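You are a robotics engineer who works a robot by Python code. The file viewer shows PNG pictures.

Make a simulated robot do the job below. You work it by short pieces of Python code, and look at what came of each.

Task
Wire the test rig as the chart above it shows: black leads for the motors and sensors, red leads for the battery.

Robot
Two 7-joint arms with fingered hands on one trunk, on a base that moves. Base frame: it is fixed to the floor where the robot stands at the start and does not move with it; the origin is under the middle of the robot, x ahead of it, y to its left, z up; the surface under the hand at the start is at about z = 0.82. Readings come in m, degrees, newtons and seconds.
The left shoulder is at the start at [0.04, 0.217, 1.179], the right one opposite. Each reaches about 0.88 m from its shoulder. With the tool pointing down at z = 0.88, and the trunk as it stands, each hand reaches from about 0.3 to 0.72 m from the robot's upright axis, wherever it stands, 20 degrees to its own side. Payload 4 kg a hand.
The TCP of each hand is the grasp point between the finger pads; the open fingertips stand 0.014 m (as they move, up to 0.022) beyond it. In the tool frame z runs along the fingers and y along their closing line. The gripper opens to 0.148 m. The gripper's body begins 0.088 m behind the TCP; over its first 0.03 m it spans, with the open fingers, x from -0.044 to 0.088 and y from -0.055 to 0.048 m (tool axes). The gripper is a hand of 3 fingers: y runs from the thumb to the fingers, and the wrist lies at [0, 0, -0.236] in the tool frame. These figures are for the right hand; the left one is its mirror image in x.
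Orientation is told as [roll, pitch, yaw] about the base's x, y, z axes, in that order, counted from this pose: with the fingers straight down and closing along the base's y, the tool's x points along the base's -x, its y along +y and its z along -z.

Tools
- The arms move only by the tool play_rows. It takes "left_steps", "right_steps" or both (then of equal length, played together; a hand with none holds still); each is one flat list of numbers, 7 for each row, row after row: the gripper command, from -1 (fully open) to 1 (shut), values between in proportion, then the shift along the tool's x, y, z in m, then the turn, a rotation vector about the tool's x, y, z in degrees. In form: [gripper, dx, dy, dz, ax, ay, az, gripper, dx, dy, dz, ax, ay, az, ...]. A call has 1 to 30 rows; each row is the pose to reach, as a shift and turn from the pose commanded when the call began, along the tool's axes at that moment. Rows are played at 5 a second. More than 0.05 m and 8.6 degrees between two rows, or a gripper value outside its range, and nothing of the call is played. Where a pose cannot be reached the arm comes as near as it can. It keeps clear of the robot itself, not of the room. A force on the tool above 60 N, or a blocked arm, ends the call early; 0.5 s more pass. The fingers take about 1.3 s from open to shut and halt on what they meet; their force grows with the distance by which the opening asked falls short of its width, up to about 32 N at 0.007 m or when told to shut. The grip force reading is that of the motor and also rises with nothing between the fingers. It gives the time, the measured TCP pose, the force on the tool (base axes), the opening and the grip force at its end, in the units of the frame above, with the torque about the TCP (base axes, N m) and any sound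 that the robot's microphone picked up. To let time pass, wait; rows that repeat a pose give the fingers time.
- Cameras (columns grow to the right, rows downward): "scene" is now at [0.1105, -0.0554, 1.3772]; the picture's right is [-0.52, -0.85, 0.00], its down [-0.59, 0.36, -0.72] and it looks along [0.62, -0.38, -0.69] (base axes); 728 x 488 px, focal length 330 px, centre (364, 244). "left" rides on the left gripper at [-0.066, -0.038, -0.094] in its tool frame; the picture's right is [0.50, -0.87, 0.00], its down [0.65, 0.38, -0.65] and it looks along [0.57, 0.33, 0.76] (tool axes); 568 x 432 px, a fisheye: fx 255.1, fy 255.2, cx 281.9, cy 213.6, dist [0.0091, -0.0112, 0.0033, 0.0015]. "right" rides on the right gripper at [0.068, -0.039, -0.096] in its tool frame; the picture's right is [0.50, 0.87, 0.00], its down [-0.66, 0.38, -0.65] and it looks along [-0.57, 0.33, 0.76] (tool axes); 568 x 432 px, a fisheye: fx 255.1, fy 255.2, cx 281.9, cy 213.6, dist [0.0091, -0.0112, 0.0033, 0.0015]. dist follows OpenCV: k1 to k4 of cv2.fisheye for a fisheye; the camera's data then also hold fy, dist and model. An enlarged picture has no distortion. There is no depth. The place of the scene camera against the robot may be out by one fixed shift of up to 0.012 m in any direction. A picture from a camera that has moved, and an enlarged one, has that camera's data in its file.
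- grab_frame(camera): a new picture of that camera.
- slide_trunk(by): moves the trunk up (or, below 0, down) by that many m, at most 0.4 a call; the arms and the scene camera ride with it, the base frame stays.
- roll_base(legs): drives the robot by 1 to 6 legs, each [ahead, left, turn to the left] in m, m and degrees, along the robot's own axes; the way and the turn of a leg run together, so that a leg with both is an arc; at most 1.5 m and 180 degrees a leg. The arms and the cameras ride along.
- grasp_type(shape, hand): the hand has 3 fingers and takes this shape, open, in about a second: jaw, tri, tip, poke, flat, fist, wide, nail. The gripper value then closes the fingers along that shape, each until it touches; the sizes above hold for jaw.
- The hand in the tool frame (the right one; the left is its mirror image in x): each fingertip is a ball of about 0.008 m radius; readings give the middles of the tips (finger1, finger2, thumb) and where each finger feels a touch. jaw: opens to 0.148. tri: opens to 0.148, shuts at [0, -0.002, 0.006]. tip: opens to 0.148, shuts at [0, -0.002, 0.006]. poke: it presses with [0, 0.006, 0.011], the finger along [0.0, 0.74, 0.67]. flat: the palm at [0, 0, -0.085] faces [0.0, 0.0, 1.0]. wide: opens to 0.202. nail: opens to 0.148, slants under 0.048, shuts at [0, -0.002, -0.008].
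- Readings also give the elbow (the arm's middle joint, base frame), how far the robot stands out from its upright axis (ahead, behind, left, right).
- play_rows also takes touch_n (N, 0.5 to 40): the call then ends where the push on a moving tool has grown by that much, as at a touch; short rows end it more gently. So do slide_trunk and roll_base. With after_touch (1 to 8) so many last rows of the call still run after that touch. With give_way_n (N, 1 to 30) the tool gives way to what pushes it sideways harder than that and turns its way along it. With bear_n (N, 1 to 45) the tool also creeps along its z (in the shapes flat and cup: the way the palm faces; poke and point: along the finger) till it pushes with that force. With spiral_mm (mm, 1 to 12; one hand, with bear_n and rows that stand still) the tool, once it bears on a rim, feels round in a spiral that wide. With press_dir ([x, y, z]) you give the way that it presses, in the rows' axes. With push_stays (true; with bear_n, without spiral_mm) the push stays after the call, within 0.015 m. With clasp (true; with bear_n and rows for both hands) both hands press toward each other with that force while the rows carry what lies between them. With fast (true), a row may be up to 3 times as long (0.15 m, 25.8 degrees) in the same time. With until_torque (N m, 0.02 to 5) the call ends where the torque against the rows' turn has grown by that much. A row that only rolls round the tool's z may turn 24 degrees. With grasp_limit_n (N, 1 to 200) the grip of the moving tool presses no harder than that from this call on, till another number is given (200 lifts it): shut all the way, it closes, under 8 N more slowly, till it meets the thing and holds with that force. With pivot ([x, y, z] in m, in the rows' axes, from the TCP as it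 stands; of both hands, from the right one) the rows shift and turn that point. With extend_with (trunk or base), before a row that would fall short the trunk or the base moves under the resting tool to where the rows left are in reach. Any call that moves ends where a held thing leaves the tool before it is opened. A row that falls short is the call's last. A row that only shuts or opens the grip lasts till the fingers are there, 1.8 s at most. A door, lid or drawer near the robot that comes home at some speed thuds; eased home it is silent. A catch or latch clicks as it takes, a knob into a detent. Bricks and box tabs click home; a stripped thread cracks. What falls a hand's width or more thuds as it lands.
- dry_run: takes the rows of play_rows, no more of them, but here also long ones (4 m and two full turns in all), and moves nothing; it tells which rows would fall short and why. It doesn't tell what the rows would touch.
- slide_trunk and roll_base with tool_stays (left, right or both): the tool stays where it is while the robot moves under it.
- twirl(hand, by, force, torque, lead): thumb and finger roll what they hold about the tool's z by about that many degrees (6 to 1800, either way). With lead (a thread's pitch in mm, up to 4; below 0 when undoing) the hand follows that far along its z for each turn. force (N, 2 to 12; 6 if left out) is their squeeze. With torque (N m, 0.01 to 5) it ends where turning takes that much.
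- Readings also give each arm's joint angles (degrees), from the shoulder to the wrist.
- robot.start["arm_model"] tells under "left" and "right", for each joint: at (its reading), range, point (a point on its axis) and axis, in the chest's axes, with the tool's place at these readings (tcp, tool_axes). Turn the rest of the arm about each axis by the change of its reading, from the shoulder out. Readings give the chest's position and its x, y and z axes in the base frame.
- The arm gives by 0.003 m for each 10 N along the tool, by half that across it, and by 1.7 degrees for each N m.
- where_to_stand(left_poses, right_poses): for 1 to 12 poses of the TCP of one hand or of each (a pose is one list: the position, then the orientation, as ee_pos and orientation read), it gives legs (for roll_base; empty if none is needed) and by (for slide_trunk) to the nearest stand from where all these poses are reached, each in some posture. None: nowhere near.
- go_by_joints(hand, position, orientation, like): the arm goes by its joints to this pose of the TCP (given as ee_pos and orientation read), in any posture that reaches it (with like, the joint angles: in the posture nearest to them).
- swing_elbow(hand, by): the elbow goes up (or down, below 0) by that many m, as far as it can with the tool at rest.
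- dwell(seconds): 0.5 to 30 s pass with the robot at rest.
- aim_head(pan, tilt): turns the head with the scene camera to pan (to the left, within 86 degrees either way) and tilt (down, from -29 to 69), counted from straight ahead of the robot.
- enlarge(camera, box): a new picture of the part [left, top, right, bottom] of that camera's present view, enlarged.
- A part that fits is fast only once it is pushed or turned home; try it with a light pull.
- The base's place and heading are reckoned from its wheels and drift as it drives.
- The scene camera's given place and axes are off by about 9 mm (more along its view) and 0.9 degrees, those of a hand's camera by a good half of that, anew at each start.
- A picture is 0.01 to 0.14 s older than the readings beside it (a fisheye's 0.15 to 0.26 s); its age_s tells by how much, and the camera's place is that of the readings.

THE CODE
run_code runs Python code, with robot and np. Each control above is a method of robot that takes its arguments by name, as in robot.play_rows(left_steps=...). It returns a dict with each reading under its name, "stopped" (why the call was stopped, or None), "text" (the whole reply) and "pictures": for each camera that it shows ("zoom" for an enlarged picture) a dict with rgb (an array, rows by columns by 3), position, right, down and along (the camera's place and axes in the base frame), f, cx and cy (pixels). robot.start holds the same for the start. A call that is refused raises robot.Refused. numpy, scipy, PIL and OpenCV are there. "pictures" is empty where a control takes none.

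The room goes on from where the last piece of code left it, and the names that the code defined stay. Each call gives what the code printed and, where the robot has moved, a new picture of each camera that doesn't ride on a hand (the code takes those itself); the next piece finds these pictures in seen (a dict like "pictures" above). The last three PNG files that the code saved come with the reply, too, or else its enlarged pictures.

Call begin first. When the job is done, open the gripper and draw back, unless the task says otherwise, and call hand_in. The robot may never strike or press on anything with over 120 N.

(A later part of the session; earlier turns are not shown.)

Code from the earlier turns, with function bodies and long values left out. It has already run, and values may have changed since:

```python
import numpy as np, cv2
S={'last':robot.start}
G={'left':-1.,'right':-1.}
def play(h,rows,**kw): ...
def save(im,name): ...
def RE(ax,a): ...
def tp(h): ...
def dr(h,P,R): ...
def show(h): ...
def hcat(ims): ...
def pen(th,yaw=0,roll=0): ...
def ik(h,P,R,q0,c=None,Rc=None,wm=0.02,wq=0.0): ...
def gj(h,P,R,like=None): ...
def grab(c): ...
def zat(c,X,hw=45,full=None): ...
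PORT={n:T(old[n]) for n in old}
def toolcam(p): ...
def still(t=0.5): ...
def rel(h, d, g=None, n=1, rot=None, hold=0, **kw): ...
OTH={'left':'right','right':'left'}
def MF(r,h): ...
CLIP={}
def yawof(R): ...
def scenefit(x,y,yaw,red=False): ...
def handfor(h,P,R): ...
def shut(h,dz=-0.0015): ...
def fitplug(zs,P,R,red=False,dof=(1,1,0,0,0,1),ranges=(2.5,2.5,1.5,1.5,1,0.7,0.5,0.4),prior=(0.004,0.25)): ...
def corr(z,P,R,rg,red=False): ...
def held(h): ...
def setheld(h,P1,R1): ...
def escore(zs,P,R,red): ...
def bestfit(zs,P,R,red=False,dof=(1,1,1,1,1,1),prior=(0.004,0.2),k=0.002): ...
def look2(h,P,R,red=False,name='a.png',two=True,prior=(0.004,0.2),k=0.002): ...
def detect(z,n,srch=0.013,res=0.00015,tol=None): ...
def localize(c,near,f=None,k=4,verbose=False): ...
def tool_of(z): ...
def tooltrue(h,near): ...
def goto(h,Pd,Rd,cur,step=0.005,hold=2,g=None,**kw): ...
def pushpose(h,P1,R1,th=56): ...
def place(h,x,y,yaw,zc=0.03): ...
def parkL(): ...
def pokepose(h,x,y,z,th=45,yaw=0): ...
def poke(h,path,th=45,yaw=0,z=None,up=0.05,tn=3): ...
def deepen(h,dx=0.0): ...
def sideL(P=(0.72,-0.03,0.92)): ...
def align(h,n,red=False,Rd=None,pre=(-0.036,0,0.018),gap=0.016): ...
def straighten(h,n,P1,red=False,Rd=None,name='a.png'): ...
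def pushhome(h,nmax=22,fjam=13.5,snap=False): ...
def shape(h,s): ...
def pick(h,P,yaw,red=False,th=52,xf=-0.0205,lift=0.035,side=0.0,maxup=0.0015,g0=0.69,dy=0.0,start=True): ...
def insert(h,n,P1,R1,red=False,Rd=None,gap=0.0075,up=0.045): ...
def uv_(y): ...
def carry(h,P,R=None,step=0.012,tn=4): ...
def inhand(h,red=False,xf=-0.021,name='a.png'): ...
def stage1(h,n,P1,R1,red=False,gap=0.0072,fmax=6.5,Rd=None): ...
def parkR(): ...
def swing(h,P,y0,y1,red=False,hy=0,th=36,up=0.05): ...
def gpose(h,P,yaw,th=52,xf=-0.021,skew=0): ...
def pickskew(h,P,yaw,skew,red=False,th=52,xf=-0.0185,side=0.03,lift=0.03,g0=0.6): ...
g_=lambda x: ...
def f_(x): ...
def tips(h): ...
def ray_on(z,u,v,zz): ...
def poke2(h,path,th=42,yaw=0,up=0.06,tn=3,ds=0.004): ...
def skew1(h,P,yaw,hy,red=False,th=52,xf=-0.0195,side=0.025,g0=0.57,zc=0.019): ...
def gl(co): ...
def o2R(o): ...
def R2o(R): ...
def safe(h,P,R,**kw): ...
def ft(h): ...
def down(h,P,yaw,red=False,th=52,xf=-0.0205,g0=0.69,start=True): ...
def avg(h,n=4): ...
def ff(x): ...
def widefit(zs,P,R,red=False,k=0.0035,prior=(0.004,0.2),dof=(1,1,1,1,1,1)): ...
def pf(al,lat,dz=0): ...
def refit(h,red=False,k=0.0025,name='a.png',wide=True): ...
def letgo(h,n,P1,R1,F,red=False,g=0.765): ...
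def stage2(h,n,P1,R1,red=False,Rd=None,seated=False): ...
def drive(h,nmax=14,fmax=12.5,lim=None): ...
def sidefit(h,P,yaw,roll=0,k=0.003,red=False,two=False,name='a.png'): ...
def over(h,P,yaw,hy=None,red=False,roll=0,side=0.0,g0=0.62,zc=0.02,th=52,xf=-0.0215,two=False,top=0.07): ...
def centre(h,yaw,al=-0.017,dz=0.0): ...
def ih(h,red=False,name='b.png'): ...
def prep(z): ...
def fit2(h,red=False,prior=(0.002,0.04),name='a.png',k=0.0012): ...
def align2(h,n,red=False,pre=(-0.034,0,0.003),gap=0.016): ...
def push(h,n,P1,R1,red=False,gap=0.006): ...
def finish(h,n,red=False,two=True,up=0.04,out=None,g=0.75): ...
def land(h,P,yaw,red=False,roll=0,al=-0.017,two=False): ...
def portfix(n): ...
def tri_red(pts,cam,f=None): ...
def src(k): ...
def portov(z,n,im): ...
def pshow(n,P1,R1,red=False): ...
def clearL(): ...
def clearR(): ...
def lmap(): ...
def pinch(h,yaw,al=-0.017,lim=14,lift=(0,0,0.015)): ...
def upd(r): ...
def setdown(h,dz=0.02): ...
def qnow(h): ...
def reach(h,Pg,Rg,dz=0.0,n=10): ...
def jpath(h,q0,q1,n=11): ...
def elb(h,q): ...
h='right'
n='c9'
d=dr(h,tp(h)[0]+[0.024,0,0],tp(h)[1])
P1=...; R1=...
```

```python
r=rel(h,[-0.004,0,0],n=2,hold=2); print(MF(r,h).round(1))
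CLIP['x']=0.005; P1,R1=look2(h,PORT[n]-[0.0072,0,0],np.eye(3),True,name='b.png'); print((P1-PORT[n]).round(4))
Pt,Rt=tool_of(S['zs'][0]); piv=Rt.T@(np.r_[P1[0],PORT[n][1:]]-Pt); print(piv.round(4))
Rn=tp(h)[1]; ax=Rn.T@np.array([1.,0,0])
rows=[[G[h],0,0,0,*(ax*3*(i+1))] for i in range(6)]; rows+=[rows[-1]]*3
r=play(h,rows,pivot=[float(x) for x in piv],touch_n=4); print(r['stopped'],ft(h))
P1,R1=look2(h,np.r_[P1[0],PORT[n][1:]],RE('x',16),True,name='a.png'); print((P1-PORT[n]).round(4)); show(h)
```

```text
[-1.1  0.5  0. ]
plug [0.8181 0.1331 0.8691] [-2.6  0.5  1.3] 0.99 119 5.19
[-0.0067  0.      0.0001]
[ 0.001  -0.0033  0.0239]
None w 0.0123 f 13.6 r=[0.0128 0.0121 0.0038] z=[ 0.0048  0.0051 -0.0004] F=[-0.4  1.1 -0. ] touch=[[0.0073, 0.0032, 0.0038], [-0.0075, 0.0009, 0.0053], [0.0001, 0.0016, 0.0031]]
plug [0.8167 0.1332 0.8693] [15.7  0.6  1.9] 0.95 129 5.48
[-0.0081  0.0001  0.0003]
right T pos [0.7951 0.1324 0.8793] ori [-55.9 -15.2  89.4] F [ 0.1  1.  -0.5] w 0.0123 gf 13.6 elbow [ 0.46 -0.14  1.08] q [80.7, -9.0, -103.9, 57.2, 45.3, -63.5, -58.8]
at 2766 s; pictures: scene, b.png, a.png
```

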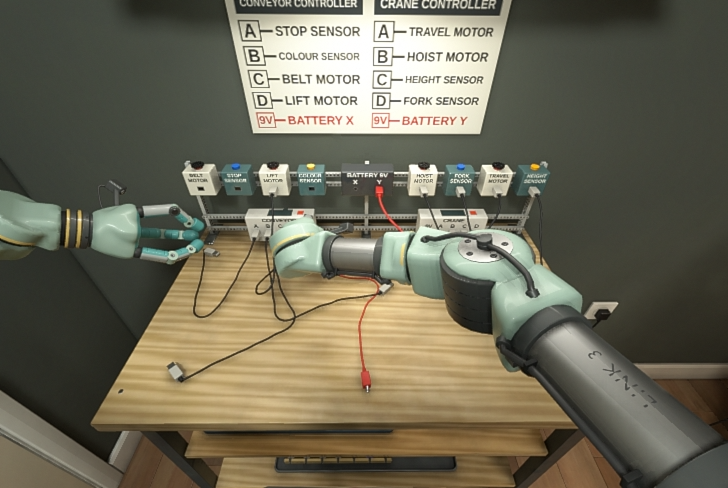

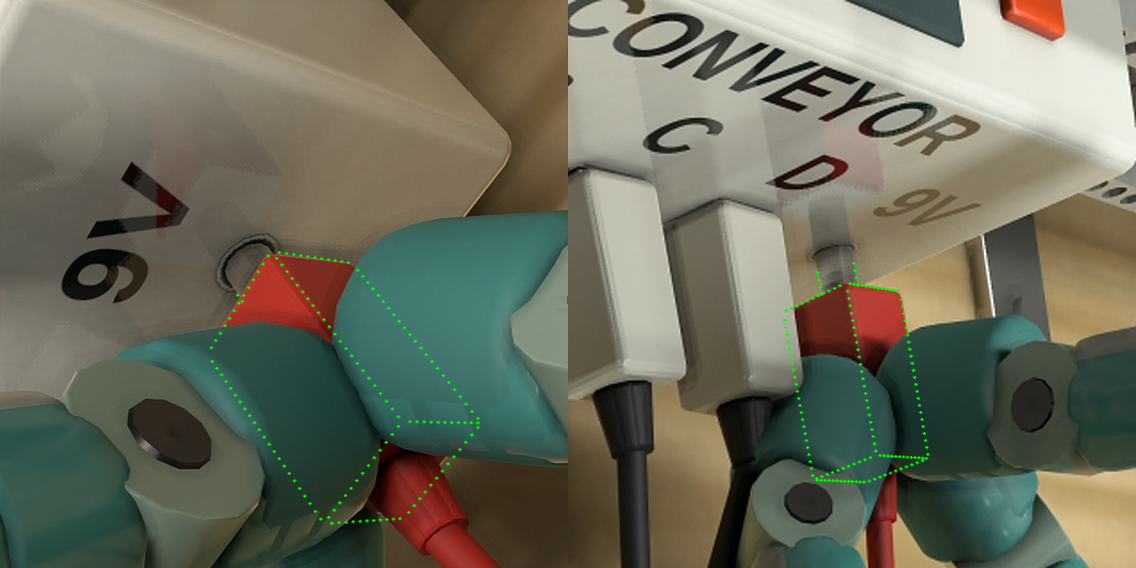

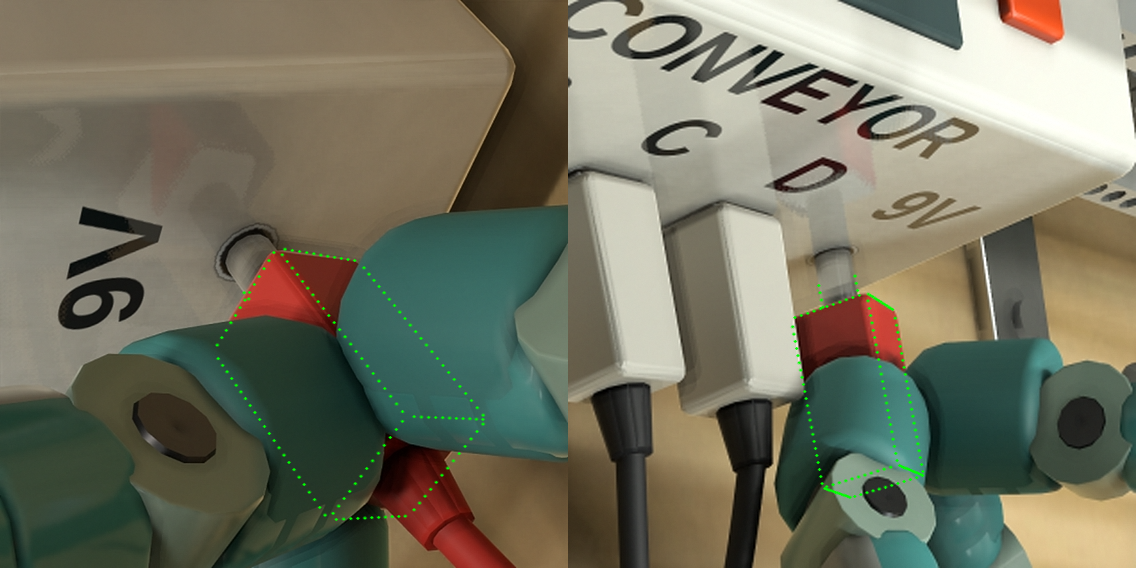

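```python
snap=drive(h,6,fmax=7); print(ft(h))
if not snap: snap=drive(h,12,lim=22)
print(ft(h))
CLIP['x']=0.0; P1,R1=look2(h,PORT[n]-[0.0005 if snap else 0.003,0,0],RE('x',15),True,name='a.png'); print('snap',snap,(P1-PORT[n]).round(4))
```

```text
[(-2.1, 0.4, 0.3), (-2.9, 0.7, 0.3), (-3.6, -0.2, 0.0), (-4.5, -0.1, 0.7), (-5.5, 0.0, 1.0), (-6.8, -0.6, 1.0)]
w 0.0124 f 14.5 r=[0.0128 0.0121 0.0038] z=[ 0.0048  0.0051 -0.0004] F=[-6.8 -0.6  1. ] touch=[[0.0071, 0.0029, 0.0045], [-0.0075, 0.0024, 0.0038], [-0.0002, 0.002, 0.0022]]
[heard snap ]
[(-7.6, -0.9, 0.3), (-8.4, -0.9, 1.0), (-8.5, -1.2, 0.7), (-7.6, -1.5, 0.4), (-8.0, -1.0, 1.1), 'snap', (-8.8, -1.2, 0.8), (-8.8, -0.9, 2.2), (-10.0, -1.2, 0.5)]
w 0.0121 f 21.7 r=[0.0128 0.0114 0.0017] z=[ 0.0048  0.0036 -0.0005] F=[-10.   -1.2   0.5] touch=[[0.0068, 0.0028, 0.0037], [-0.0081, 0.0029, 0.0046], [-0.0009, 0.0022, 0.002]]
plug [0.8239 0.1317 0.869 ] [14.   4.5 -7.6] 0.9 124 4.94
snap True [-0.0009 -0.0014 -0.    ]
at 2779 s; pictures: scene, a.png
```

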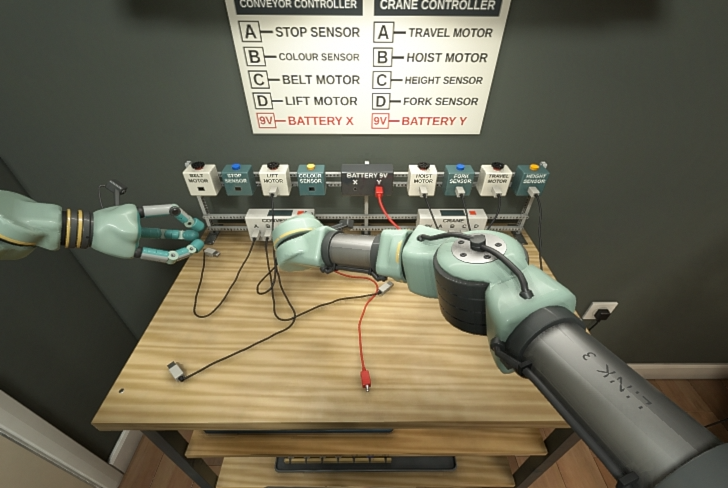

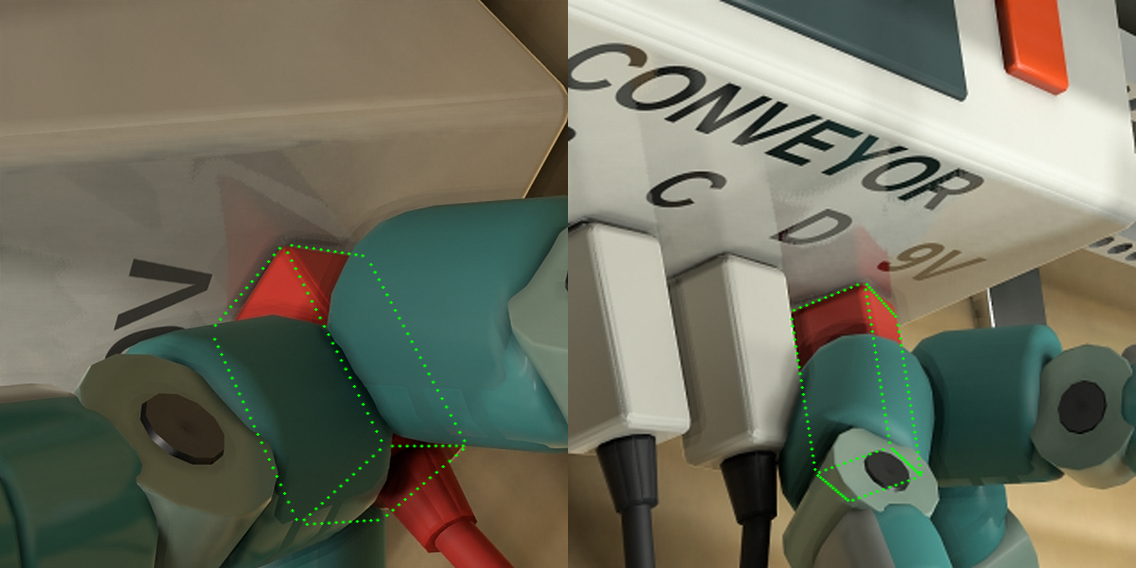

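```python
finish(h,n,True,out=[[-0.012,-0.002,0.016],[-0.008,-0.02,0.02]],g=0.775)
CLIP['x']=0.0; P1,R1=look2(h,PORT[n],RE('x',12),True,name='b.png',k=0.001,prior=(0.002,0.1)); print('c9',(P1-PORT[n]).round(4))
P2,R2=look2(h,PORT['cD'],np.eye(3),name='a.png',k=0.001,prior=(0.002,0.08)); print('cD',(P2-PORT['cD']).round(4)); CLIP.clear()
```

```text
pull [-8.8, -6.4, -4.7, -2.5, -2.3, -0.4, 1.3, 2.3]
open [-0.8 -0.2 -0.5] None
[-0.1  0.3  0.1]
[-0.4 -0.1  0.1]
plug [0.8249 0.1326 0.8687] [11.9  0.4  2.8] 0.89 303 5.67
c9 gap [ 0.0001 -0.0005 -0.0003]
plug [0.8249 0.1326 0.8687] [12.   0.4  2.9] 0.88 303 5.65
c9 [ 0.0001 -0.0005 -0.0003]
plug [0.8251 0.1609 0.8686] [ 2.  -1.1  0.1] 0.94 315 5.06
cD [ 0.0003 -0.0002 -0.0004]
at 2790 s; pictures: scene, b.png, a.png
```

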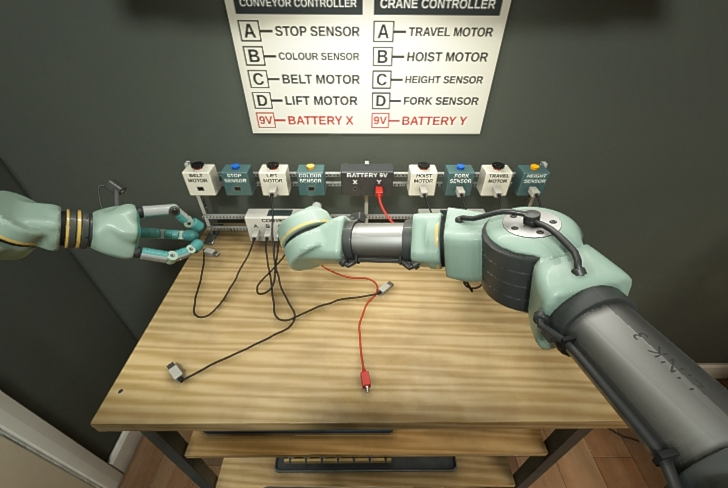

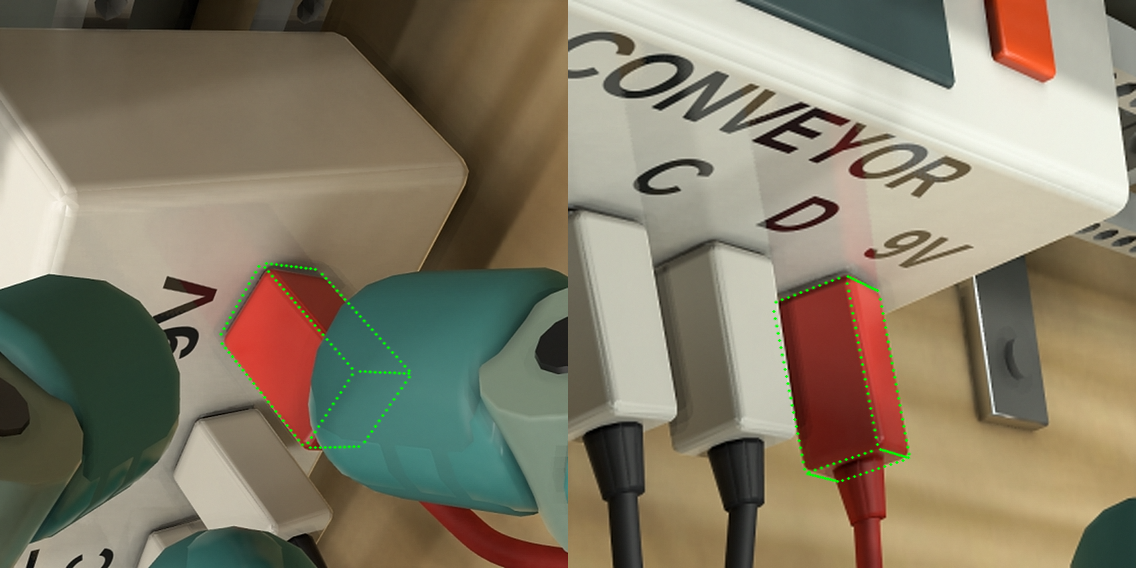

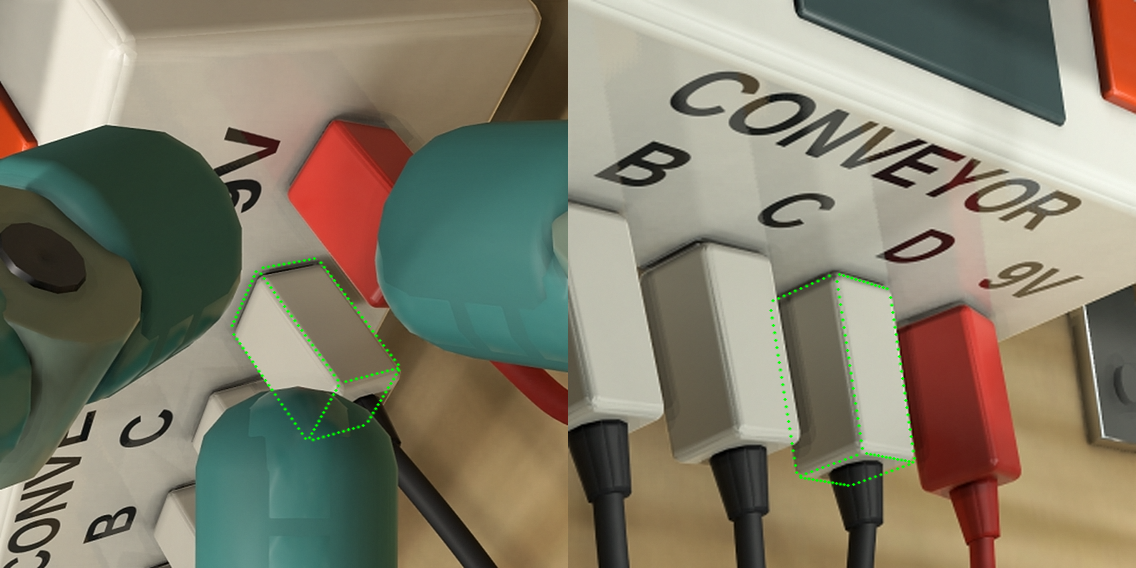

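```python
safe('right',[0.73,0.07,0.96],pen(56,10),step=0.015,touch_n=3)
safe('right',[0.69,0.04,1.08],pen(58,15),step=0.025,touch_n=3)
safe('right',[0.64,-0.28,1.12],pen(60,5),step=0.035); show('right')
safe('left',[0.66,0.36,1.08],pen(62,-55),step=0.025); still(); im=lmap()
z=zat('scene',np.array([0.67,-0.02,0.825]),40); save(z['rgb'],'a.png')
```

```text
right T pos [ 0.6381 -0.2803  1.12  ] ori [-60.1   0.1  94.9] F [ 0.2 -0.3  0. ] w 0.0161 gf 0.0 elbow [ 0.28 -0.53  1.22] q [113.1, 63.3, -99.2, 128.1, 71.5, -76.3, -88.0]
at 2805 s; pictures: scene, map.png, a.png
```

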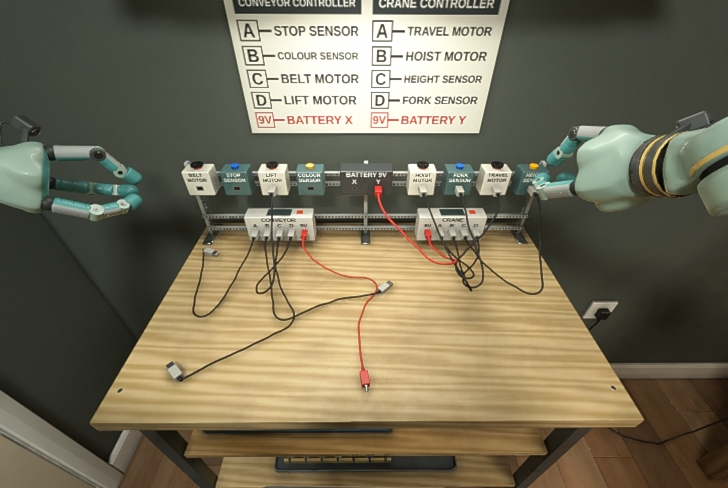

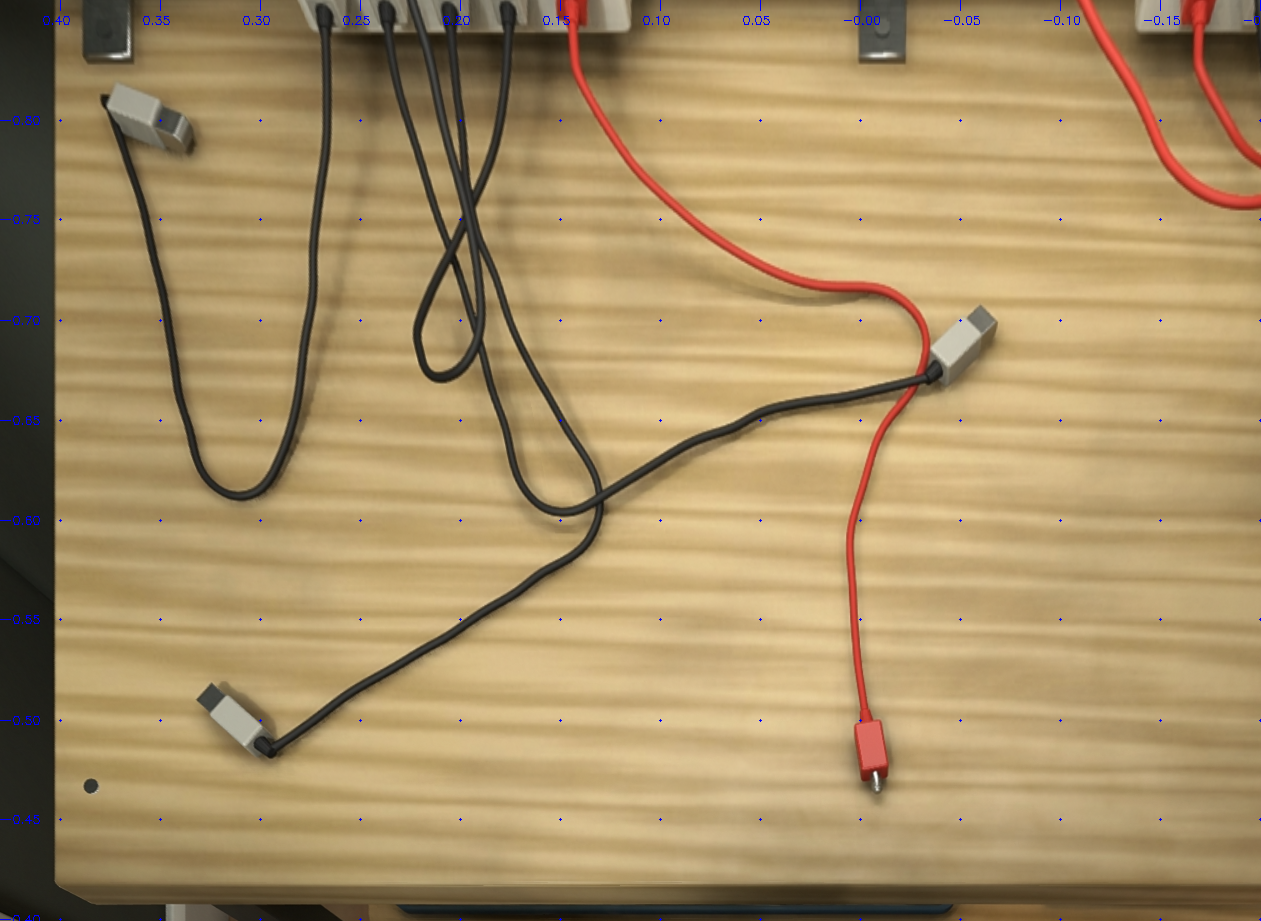

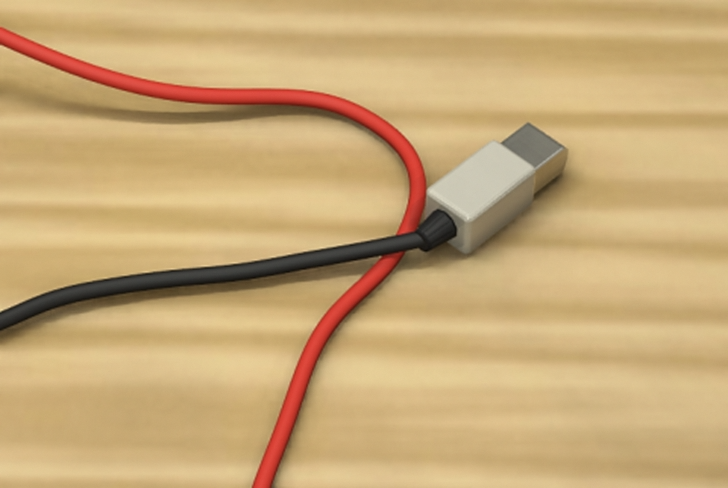

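```python
P,yaw,im=scenefit(0.475,-0.007,-172,red=True); save(im,'a.png')
for hy in (-130,-150,-160,-170):
    print('L',hy,reach('left',[0.495,-0.004,0.839],pen(52,hy)))
for hy in (160,175): print('R',hy,reach('right',[0.495,-0.004,0.839],pen(52,hy)))
for hy in (-100,-120,-140): print('L2',hy,reach('left',[0.475,-0.135,0.839],pen(52,hy)))
print('Rrev',reach('right',[0.485,-0.006,0.839],pen(52,10)),reach('right',[0.47,-0.14,0.839],pen(52,70)))
show('left')
```

```text
scene [ 0.473  -0.0071  0.825 ] [   0.    0. -171.] 0.98 223
L -130 [([68, 25, -83, 80, -84, 90, -112], 48), ([61, 24, -71, 80, 145, -98, 128], 19)]
L -150 [([74, 14, -92, 62, -86, 110, -141], 31), ([67, 13, -76, 62, 159, -121, 121], 5)]
L -160 [([65, 6, -69, 54, 164, -143, 128], 0)]
L -170 [([87, -4, -132, 44, -161, -120, 84], 3)]
R 160 [([77, 9, -99, 55, -88, 120, -158], 14)]
R 175 [([86, -5, -131, 42, -161, -126, 84], 3), ([74, 0, -91, 42, -120, 148, 172], 0)]
L2 -100 [([65, 20, -87, 101, -102, 48, -43], 43), ([87, 16, -117, 101, -64, 17, -50], 30)]
L2 -120 [([66, 14, -84, 84, -87, 69, -84], 37), ([57, 11, -68, 84, 124, -84, 143], 29)]
L2 -140 [([70, 3, -87, 63, -84, 93, -117], 26), ([63, 2, -71, 63, 143, -105, 129], 21)]
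Rrev [([12, 5, -52, 136, 115, 124, -9], 8), ([24, 12, -64, 136, 33, -133, -81], 8)] [([41, 65, -65, 126, -111, 40, -32], 18), ([100, 58, -141, 126, -4, -4, -105], 6)]
left T pos [0.659  0.3597 1.081 ] ori [-62.4   0.1  35. ] F [ 0.8 -0.3  0.3] w 0.0193 gf 0.1 elbow [0.26 0.55 1.15] q [90.1, 72.3, -81.6, 82.0, -60.6, 65.7, -74.7]
at 2805 s; pictures: a.png
```

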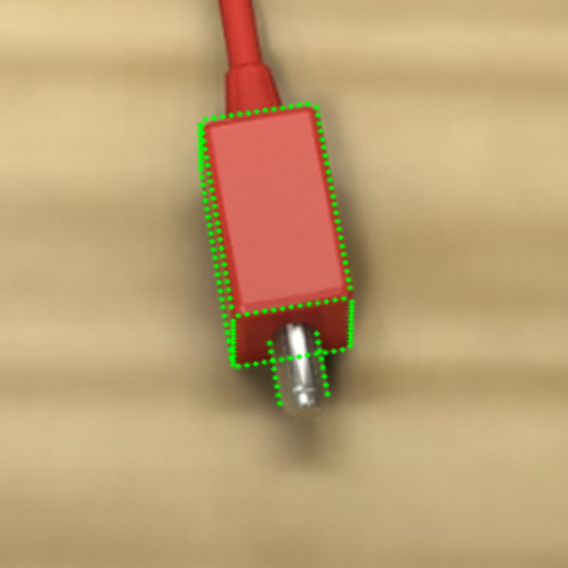

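```python
h='left'
safe(h,[0.56,0.22,1.04],pen(56,-85),g=0.62,step=0.03)
safe(h,[0.51,0.06,0.97],pen(52,-125),step=0.03); show(h)
P,yaw=over(h,P,yaw,hy=-152,red=True,xf=-0.02); show(h)
P,yaw=land(h,P,yaw,red=True,al=-0.015)
```

```text
left T pos [0.5103 0.0608 0.9727] ori [-52.2   0.1 -35. ] F [ 0.5 -0.   0.2] w 0.0289 gf 0.1 elbow [0.42 0.42 1.13] q [87.5, 39.0, -91.4, 91.0, -66.5, 88.0, -107.1]
fit [ 0.4721 -0.0045  0.825 ] [   0.     0.  -171.3] 0.98 114 5.92 [-0.   0.2 -0.1]
 tips [[-0.0267, 0.018, 0.0208], [-0.0139, -0.0179, 0.0202]]
left T pos [ 0.4933 -0.0011  0.8604] ori [-51.9  -0.3 -62.1] F [0.8 0.1 0.3] w 0.0289 gf 0.0 elbow [0.47 0.28 1.08] q [80.7, 16.4, -100.7, 67.7, -75.4, 104.7, -140.8]
STOP stopped in row 8 (left hand): the force on the tool changed by as much as was asked; the commanded pose now lies on the row's line, as far along as the tool got
fit [ 0.4738 -0.0038  0.825 ] [   0.     0.  -172.7] 0.98 160 5.52 [-0.3 -0.3  2.3]
 tips [[-0.0219, 0.0182, 0.0012], [-0.0084, -0.0183, 0.0006]]
at 2818 s; pictures: scene, a.png
```

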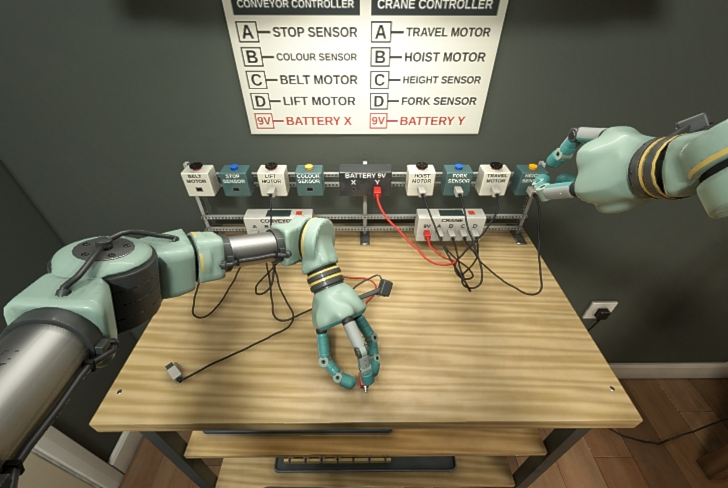

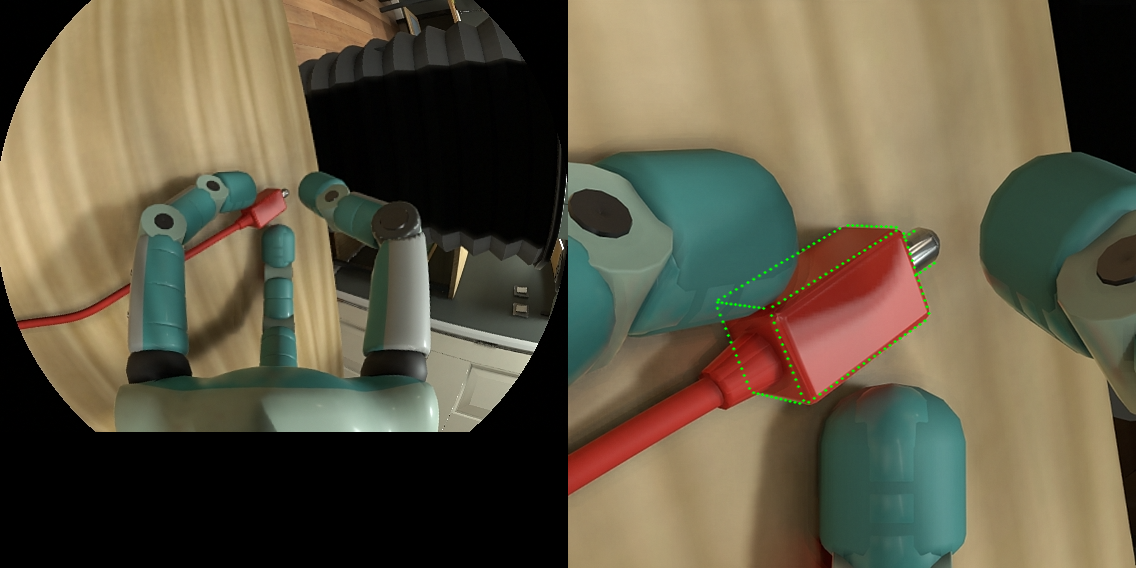

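```python
pinch(h,yaw,al=-0.015,lift=(0,0,0.008))
carry(h,[0.465,-0.05,0.85],pen(52,-135),step=0.008,tn=3)
carry(h,[0.47,-0.11,0.85],pen(52,-115),step=0.008,tn=3); still(); print(ft(h)); show(h)
im=lmap(); save(grab(h)['rgb'],'a.png')
```

```text
STOP stopped in row 5 (left hand): the held thing left the tool; the commanded pose is now the measured one
STOP stopped in row 4 (left hand): the force on the tool changed by as much as was asked; the commanded pose now lies on the row's line, as far along as the tool got
w 0.0206 f 0.1 r=[0.0183 0.0187 0.019 ] z=[0.0063 0.0063 0.0058] F=[-0.1 -0.1 -0.2] touch=[None, [0.0187, 0.0158, 0.0109], None]
w 0.0170 f 8.6 r=[0.0137 0.0131 0.0076] z=[0.0038 0.0034 0.0017] F=[0.2 0.  0. ] touch=[[-0.0063, 0.0048, 0.0024], [0.0071, 0.0036, 0.0048], [-0.0002, -0.0032, 0.0057]]
w 0.0171 f 14.0 r=[0.0137 0.0131 0.0069] z=[0.0038 0.0034 0.0004] F=[0.2 0.  0.1] touch=[[-0.0075, 0.0034, 0.0031], [0.0069, 0.0033, 0.0038], [0.0002, -0.0018, 0.0051]]
w 0.0171 f 13.8 r=[0.0137 0.0131 0.0069] z=[0.0038 0.0034 0.0004] F=[ 0.2 -0.1 -0. ] touch=[[-0.0072, 0.0046, 0.0019], [0.007, 0.0022, 0.004], [-0.0002, -0.0017, 0.0045]]
w 0.0171 f 13.9 r=[0.0137 0.0131 0.0069] z=[0.0038 0.0034 0.0004] F=[-0.2  0.1  0.1] touch=[[-0.0078, 0.0048, 0.0027], [0.0072, 0.0024, 0.0052], [0.0001, -0.0016, 0.0058]]
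carry [ 0.465 -0.05   0.85 ] [ 0.4 -0.7  0.1] 0.0164
carry [ 0.47 -0.11  0.85] [-0.1  0.4 -0.2] 0.0172
w 0.0176 f 14.1 r=[0.0134 0.0125 0.0085] z=[0.0038 0.0025 0.0009] F=[-0.2  0.2 -0.1] touch=[[-0.0084, 0.0049, 0.0028], [0.0069, 0.0041, 0.0048], [-0.0002, -0.0022, 0.0048]]
left T pos [ 0.4709 -0.1107  0.8497] ori [-52.3   0.2 -25.3] F [ 0.9  0.  -0.5] w 0.0176 gf 14.1 elbow [0.45 0.32 1.04] q [71.1, 21.9, -90.7, 95.1, -80.3, 56.2, -74.1]
at 2836 s; pictures: scene, map.png, a.png
```

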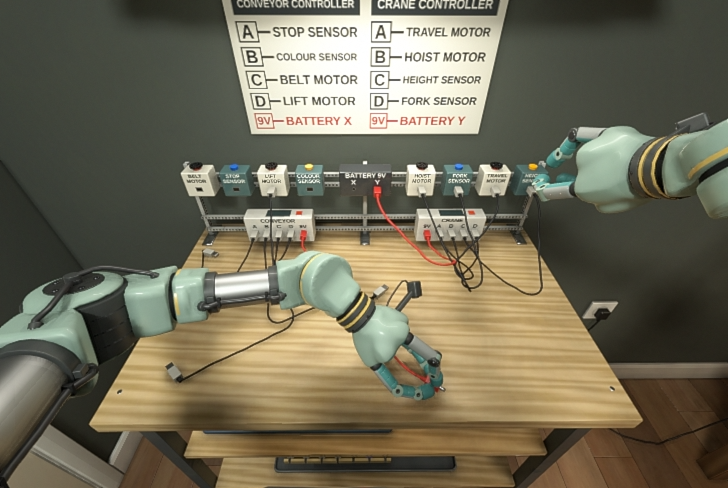

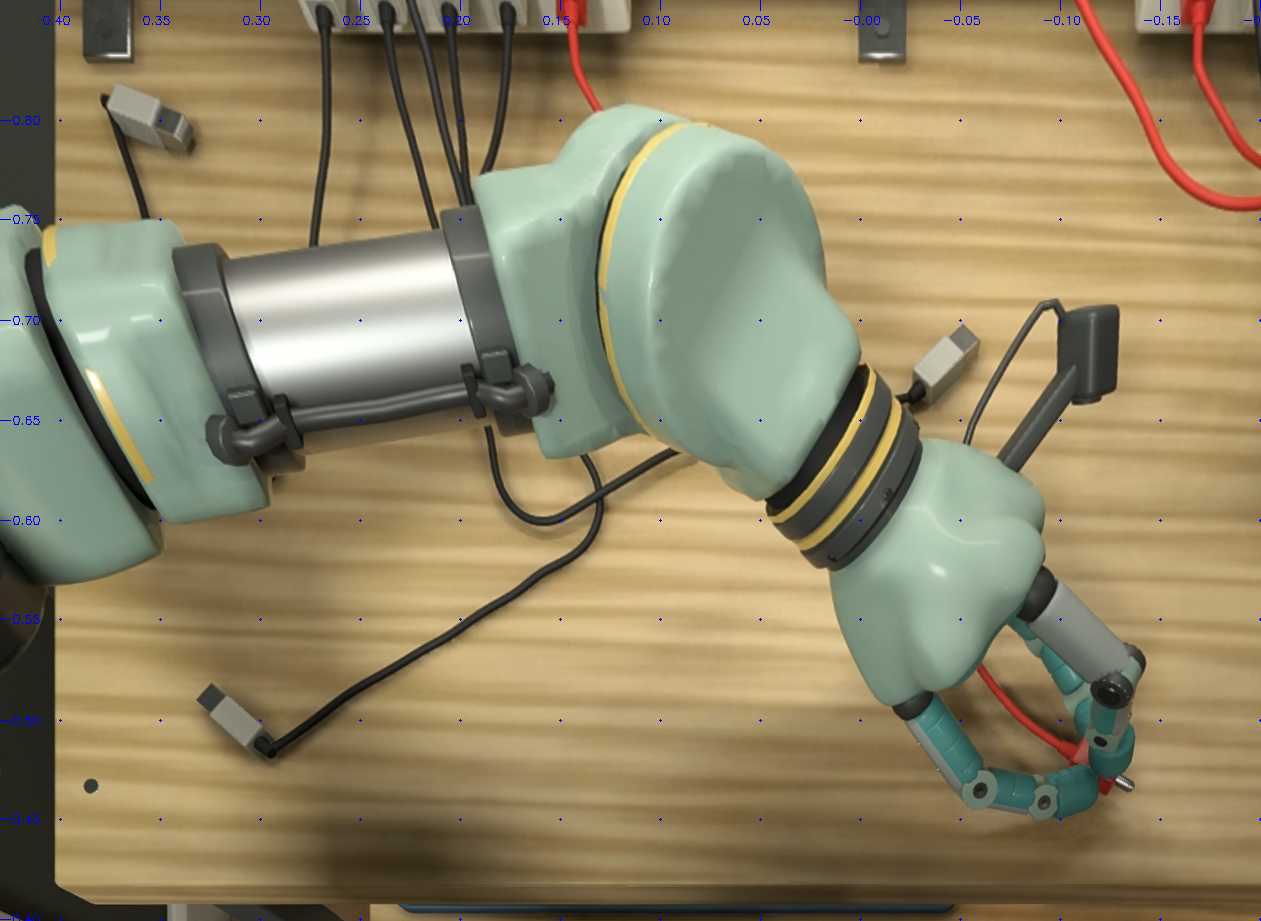

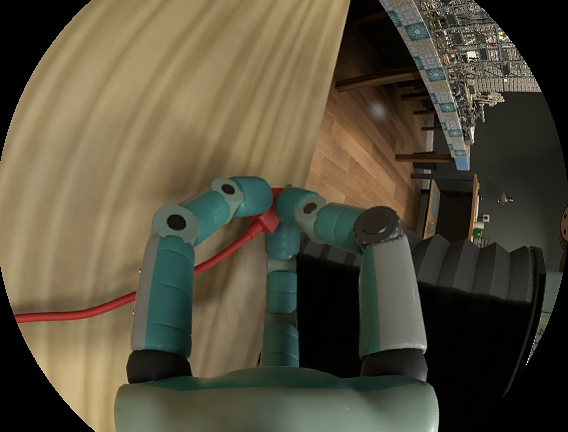

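```python
carry(h,[0.478,-0.123,0.848],pen(52,-112),step=0.006,tn=3)
def setdown(h,dz=0.02):
    zt=toolcam(grab(h))[0][2]; dz=max(0.001,zt-0.8365)
    r=rel(h,[0,0,-dz],n=int(dz/0.0016)+1,touch_n=1.5); still(); print('down',MF(S['last'],h).round(1),toolcam(grab(h))[0].round(4))
    rel(h,[0,0,0.003],g=0.74,n=2,hold=3); rel(h,[0,0,0.004],g=0.58,n=2,hold=3); rel(h,[0,0,0.035],n=5,touch_n=3); still(); print(ft(h))
setdown(h); save(hcat([grab(h)['rgb'],grab(OTH[h])['rgb']]),'a.png')
```

```text
carry [ 0.478 -0.123  0.848] [ 0.5  0.7 -1. ] 0.016
down [ 0.2 -0.1 -0.3] [ 0.478  -0.1228  0.8357]
w 0.0316 f 0.1 r=[0.0232 0.0237 0.023 ] z=[0.0058 0.0056 0.0056] F=[-0.1  0.2  0.3] touch=None
at 2846 s; pictures: scene, a.png
```

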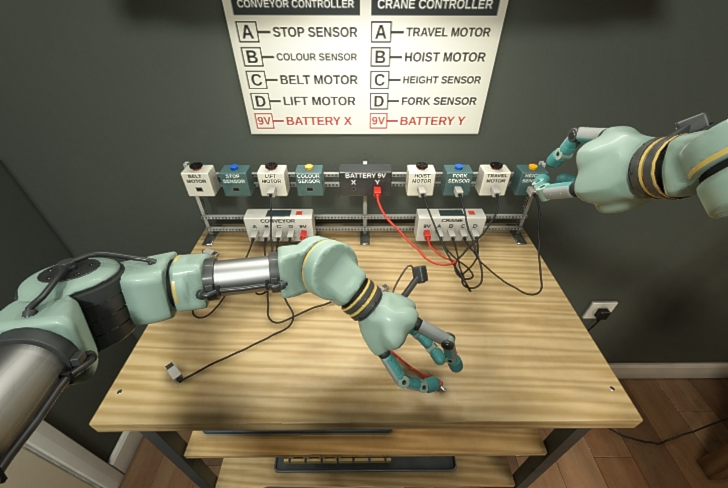

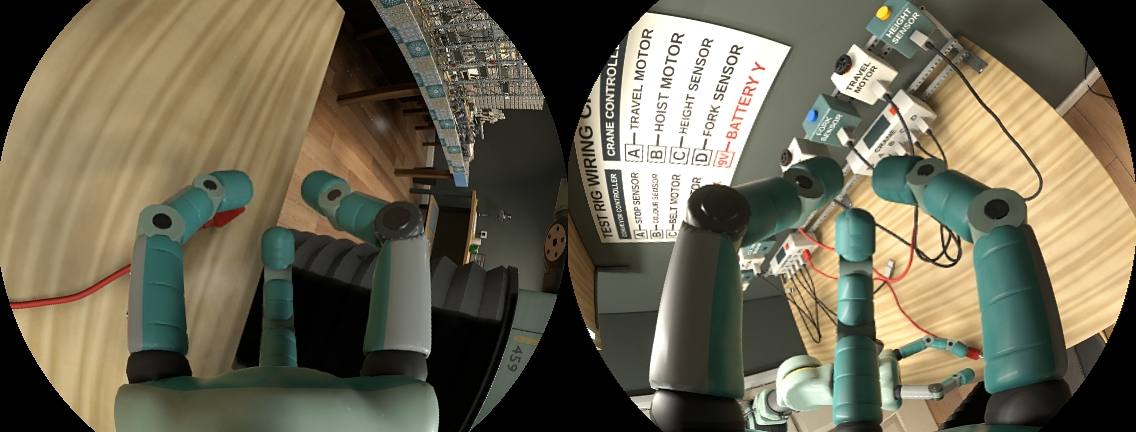

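```python
def branch(h,Pq,R,nom):
    q,e,m,el=ik(h,np.array(Pq,float),R,np.array(nom,float),wq=0.05); pth=jpath(h,qnow(h),q)
    print('to',q.round(0),round(e,3),'path min',pth.min(0).round(2),'max',pth.max(0).round(2))
    if e>0.02 or pth[:,2].min()<0.97 or pth[:,0].max()>0.74: raise RuntimeError('bad joint path')
    gj(h,Pq,R,like=q); show(h)
safe(h,[0.52,-0.02,1.02],pen(58,-85),step=0.03)
safe(h,[0.56,0.16,1.10],pen(64,-55),step=0.03); show(h)
branch(h,[0.57,0.20,1.10],pen(62,-35),[115,55,-125,125,30,-30,-85]); still(); im=lmap()
```

```text
left T pos [0.5625 0.1621 1.1012] ori [-64.4   0.   35. ] F [ 0.  -0.9 -0.3] w 0.0316 gf 0.0 elbow [0.26 0.55 1.16] q [89.4, 71.7, -77.8, 127.6, -97.0, 40.5, -6.6]
to [ 131.   70. -125.  136.   66.  -39. -115.] 0.001 path min [0.51 0.11 1.1 ] max [0.58 0.2  1.21]
left T pos [0.569  0.2001 1.1001] ori [-62.2  -0.1  54.9] F [-1.6  0.5  0.4] w 0.0316 gf 0.1 elbow [0.24 0.55 1.23] q [131.9, 70.8, -124.9, 136.5, 66.6, -39.3, -116.0]
at 2855 s; pictures: scene, map.png
```

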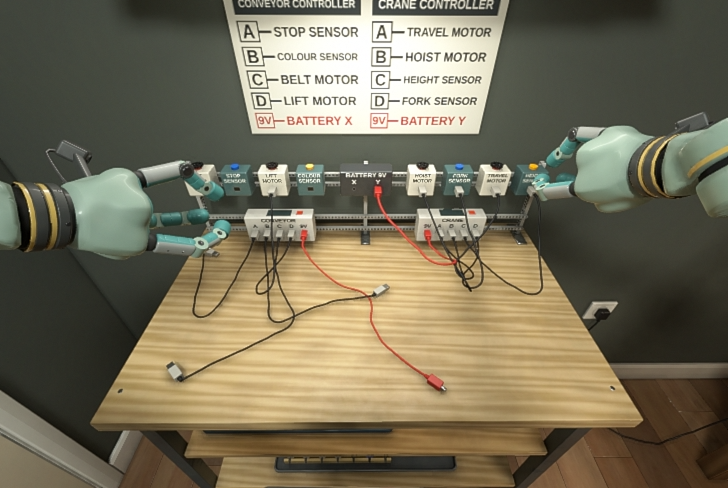

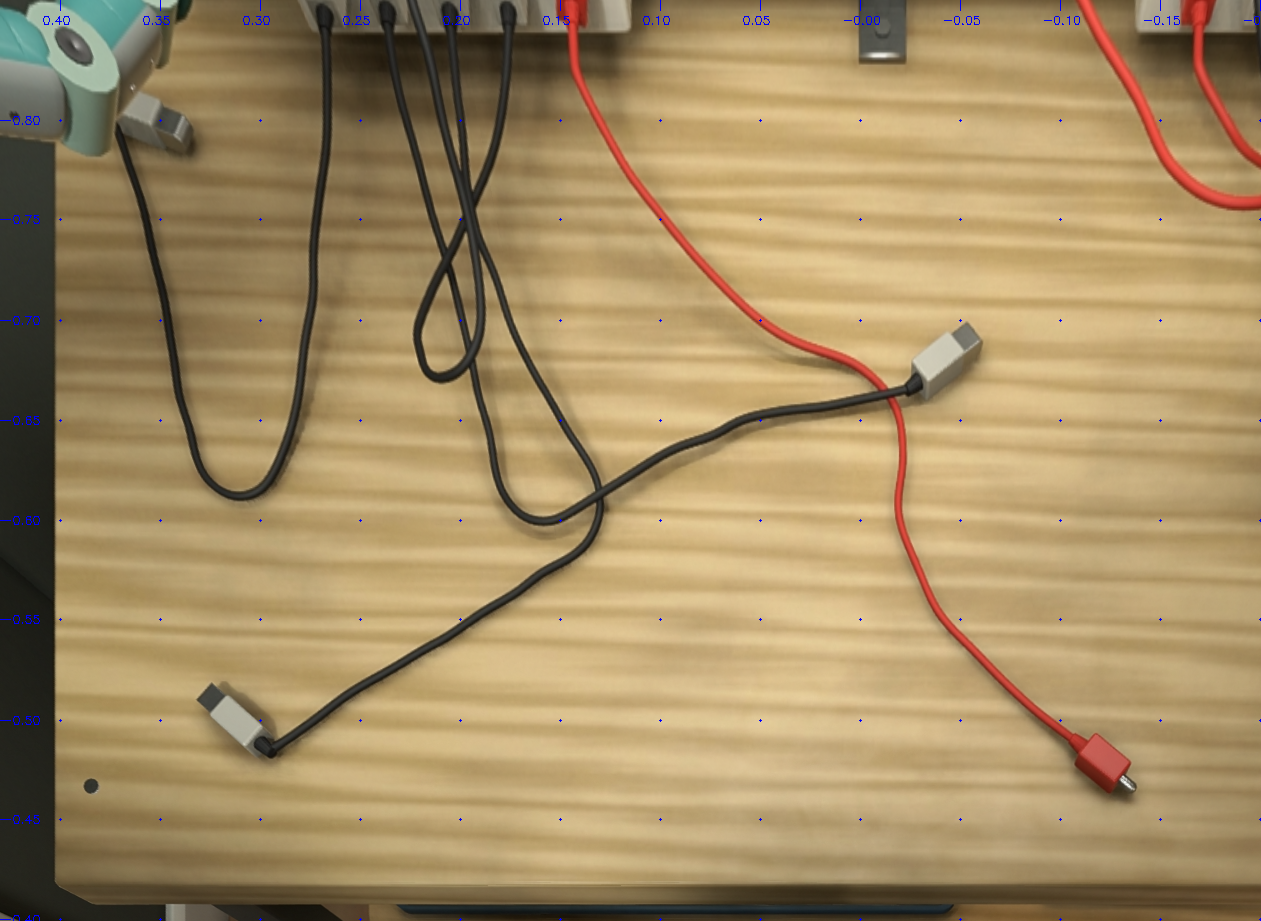

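```python
safe('right',[0.58,-0.28,1.14],pen(63,35))
branch('right',[0.58,-0.26,1.14],pen(65,62),[107,78,-95,95,-52,70,-78])
h='left'
P,yaw,im=scenefit(0.688,-0.050,-52)
safe(h,[0.64,0.02,0.99],pen(55,-42),g=0.62); show(h)
P,yaw=over(h,P,yaw,hy=yaw+6,top=0.05)
P,yaw=land(h,P,yaw); show(h)
```

```text
to [107.  74. -94. 104. -56.  55. -60.] 0.001 path min [ 0.58 -0.3   1.14] max [ 0.63 -0.23  1.29]
right T pos [ 0.5794 -0.2613  1.1389] ori [-65.    0.  152.2] F [ 0.  -0.4  0.1] w 0.0161 gf 0.1 elbow [ 0.23 -0.56  1.19] q [107.3, 74.0, -94.3, 105.2, -56.5, 54.6, -58.8]
scene [ 0.6842 -0.0478  0.825 ] [  0.    0.  -49.9] 0.96 268
left T pos [0.6394 0.0202 0.991 ] ori [-55.   -0.2  48.2] F [-0.2 -0.1  0.4] w 0.0282 gf 0.0 elbow [0.42 0.4  1.22] q [105.6, 36.4, -114.3, 119.5, 48.1, -44.0, -93.2]
fit [ 0.6835 -0.0468  0.825 ] [  0.    0.  -51.1] 0.98 157 5.45 [-0.2  0.2  0.4]
 tips [[-0.0205, 0.0175, 0.0197], [-0.0167, -0.0196, 0.0198]]
STOP stopped in row 7 (left hand): the force on the tool changed by as much as was asked; the commanded pose now lies on the row's line, as far along as the tool got
fit [ 0.6851 -0.0466  0.825 ] [  0.    0.  -50.1] 1.0 222 5.09 [0.4 0.1 0.8]
 tips [[-0.0191, 0.0193, 0.0009], [-0.0154, -0.0174, 0.0014]]
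left T pos [ 0.6722 -0.0337  0.842 ] ori [-52.    0.1  45.8] F [ 0.2 -0.5  0. ] w 0.0282 gf 0.1 elbow [0.46 0.34 1.11] q [85.8, 24.9, -113.7, 100.3, 33.7, -37.8, -94.7]
at 2872 s; pictures: scene, a.png
```

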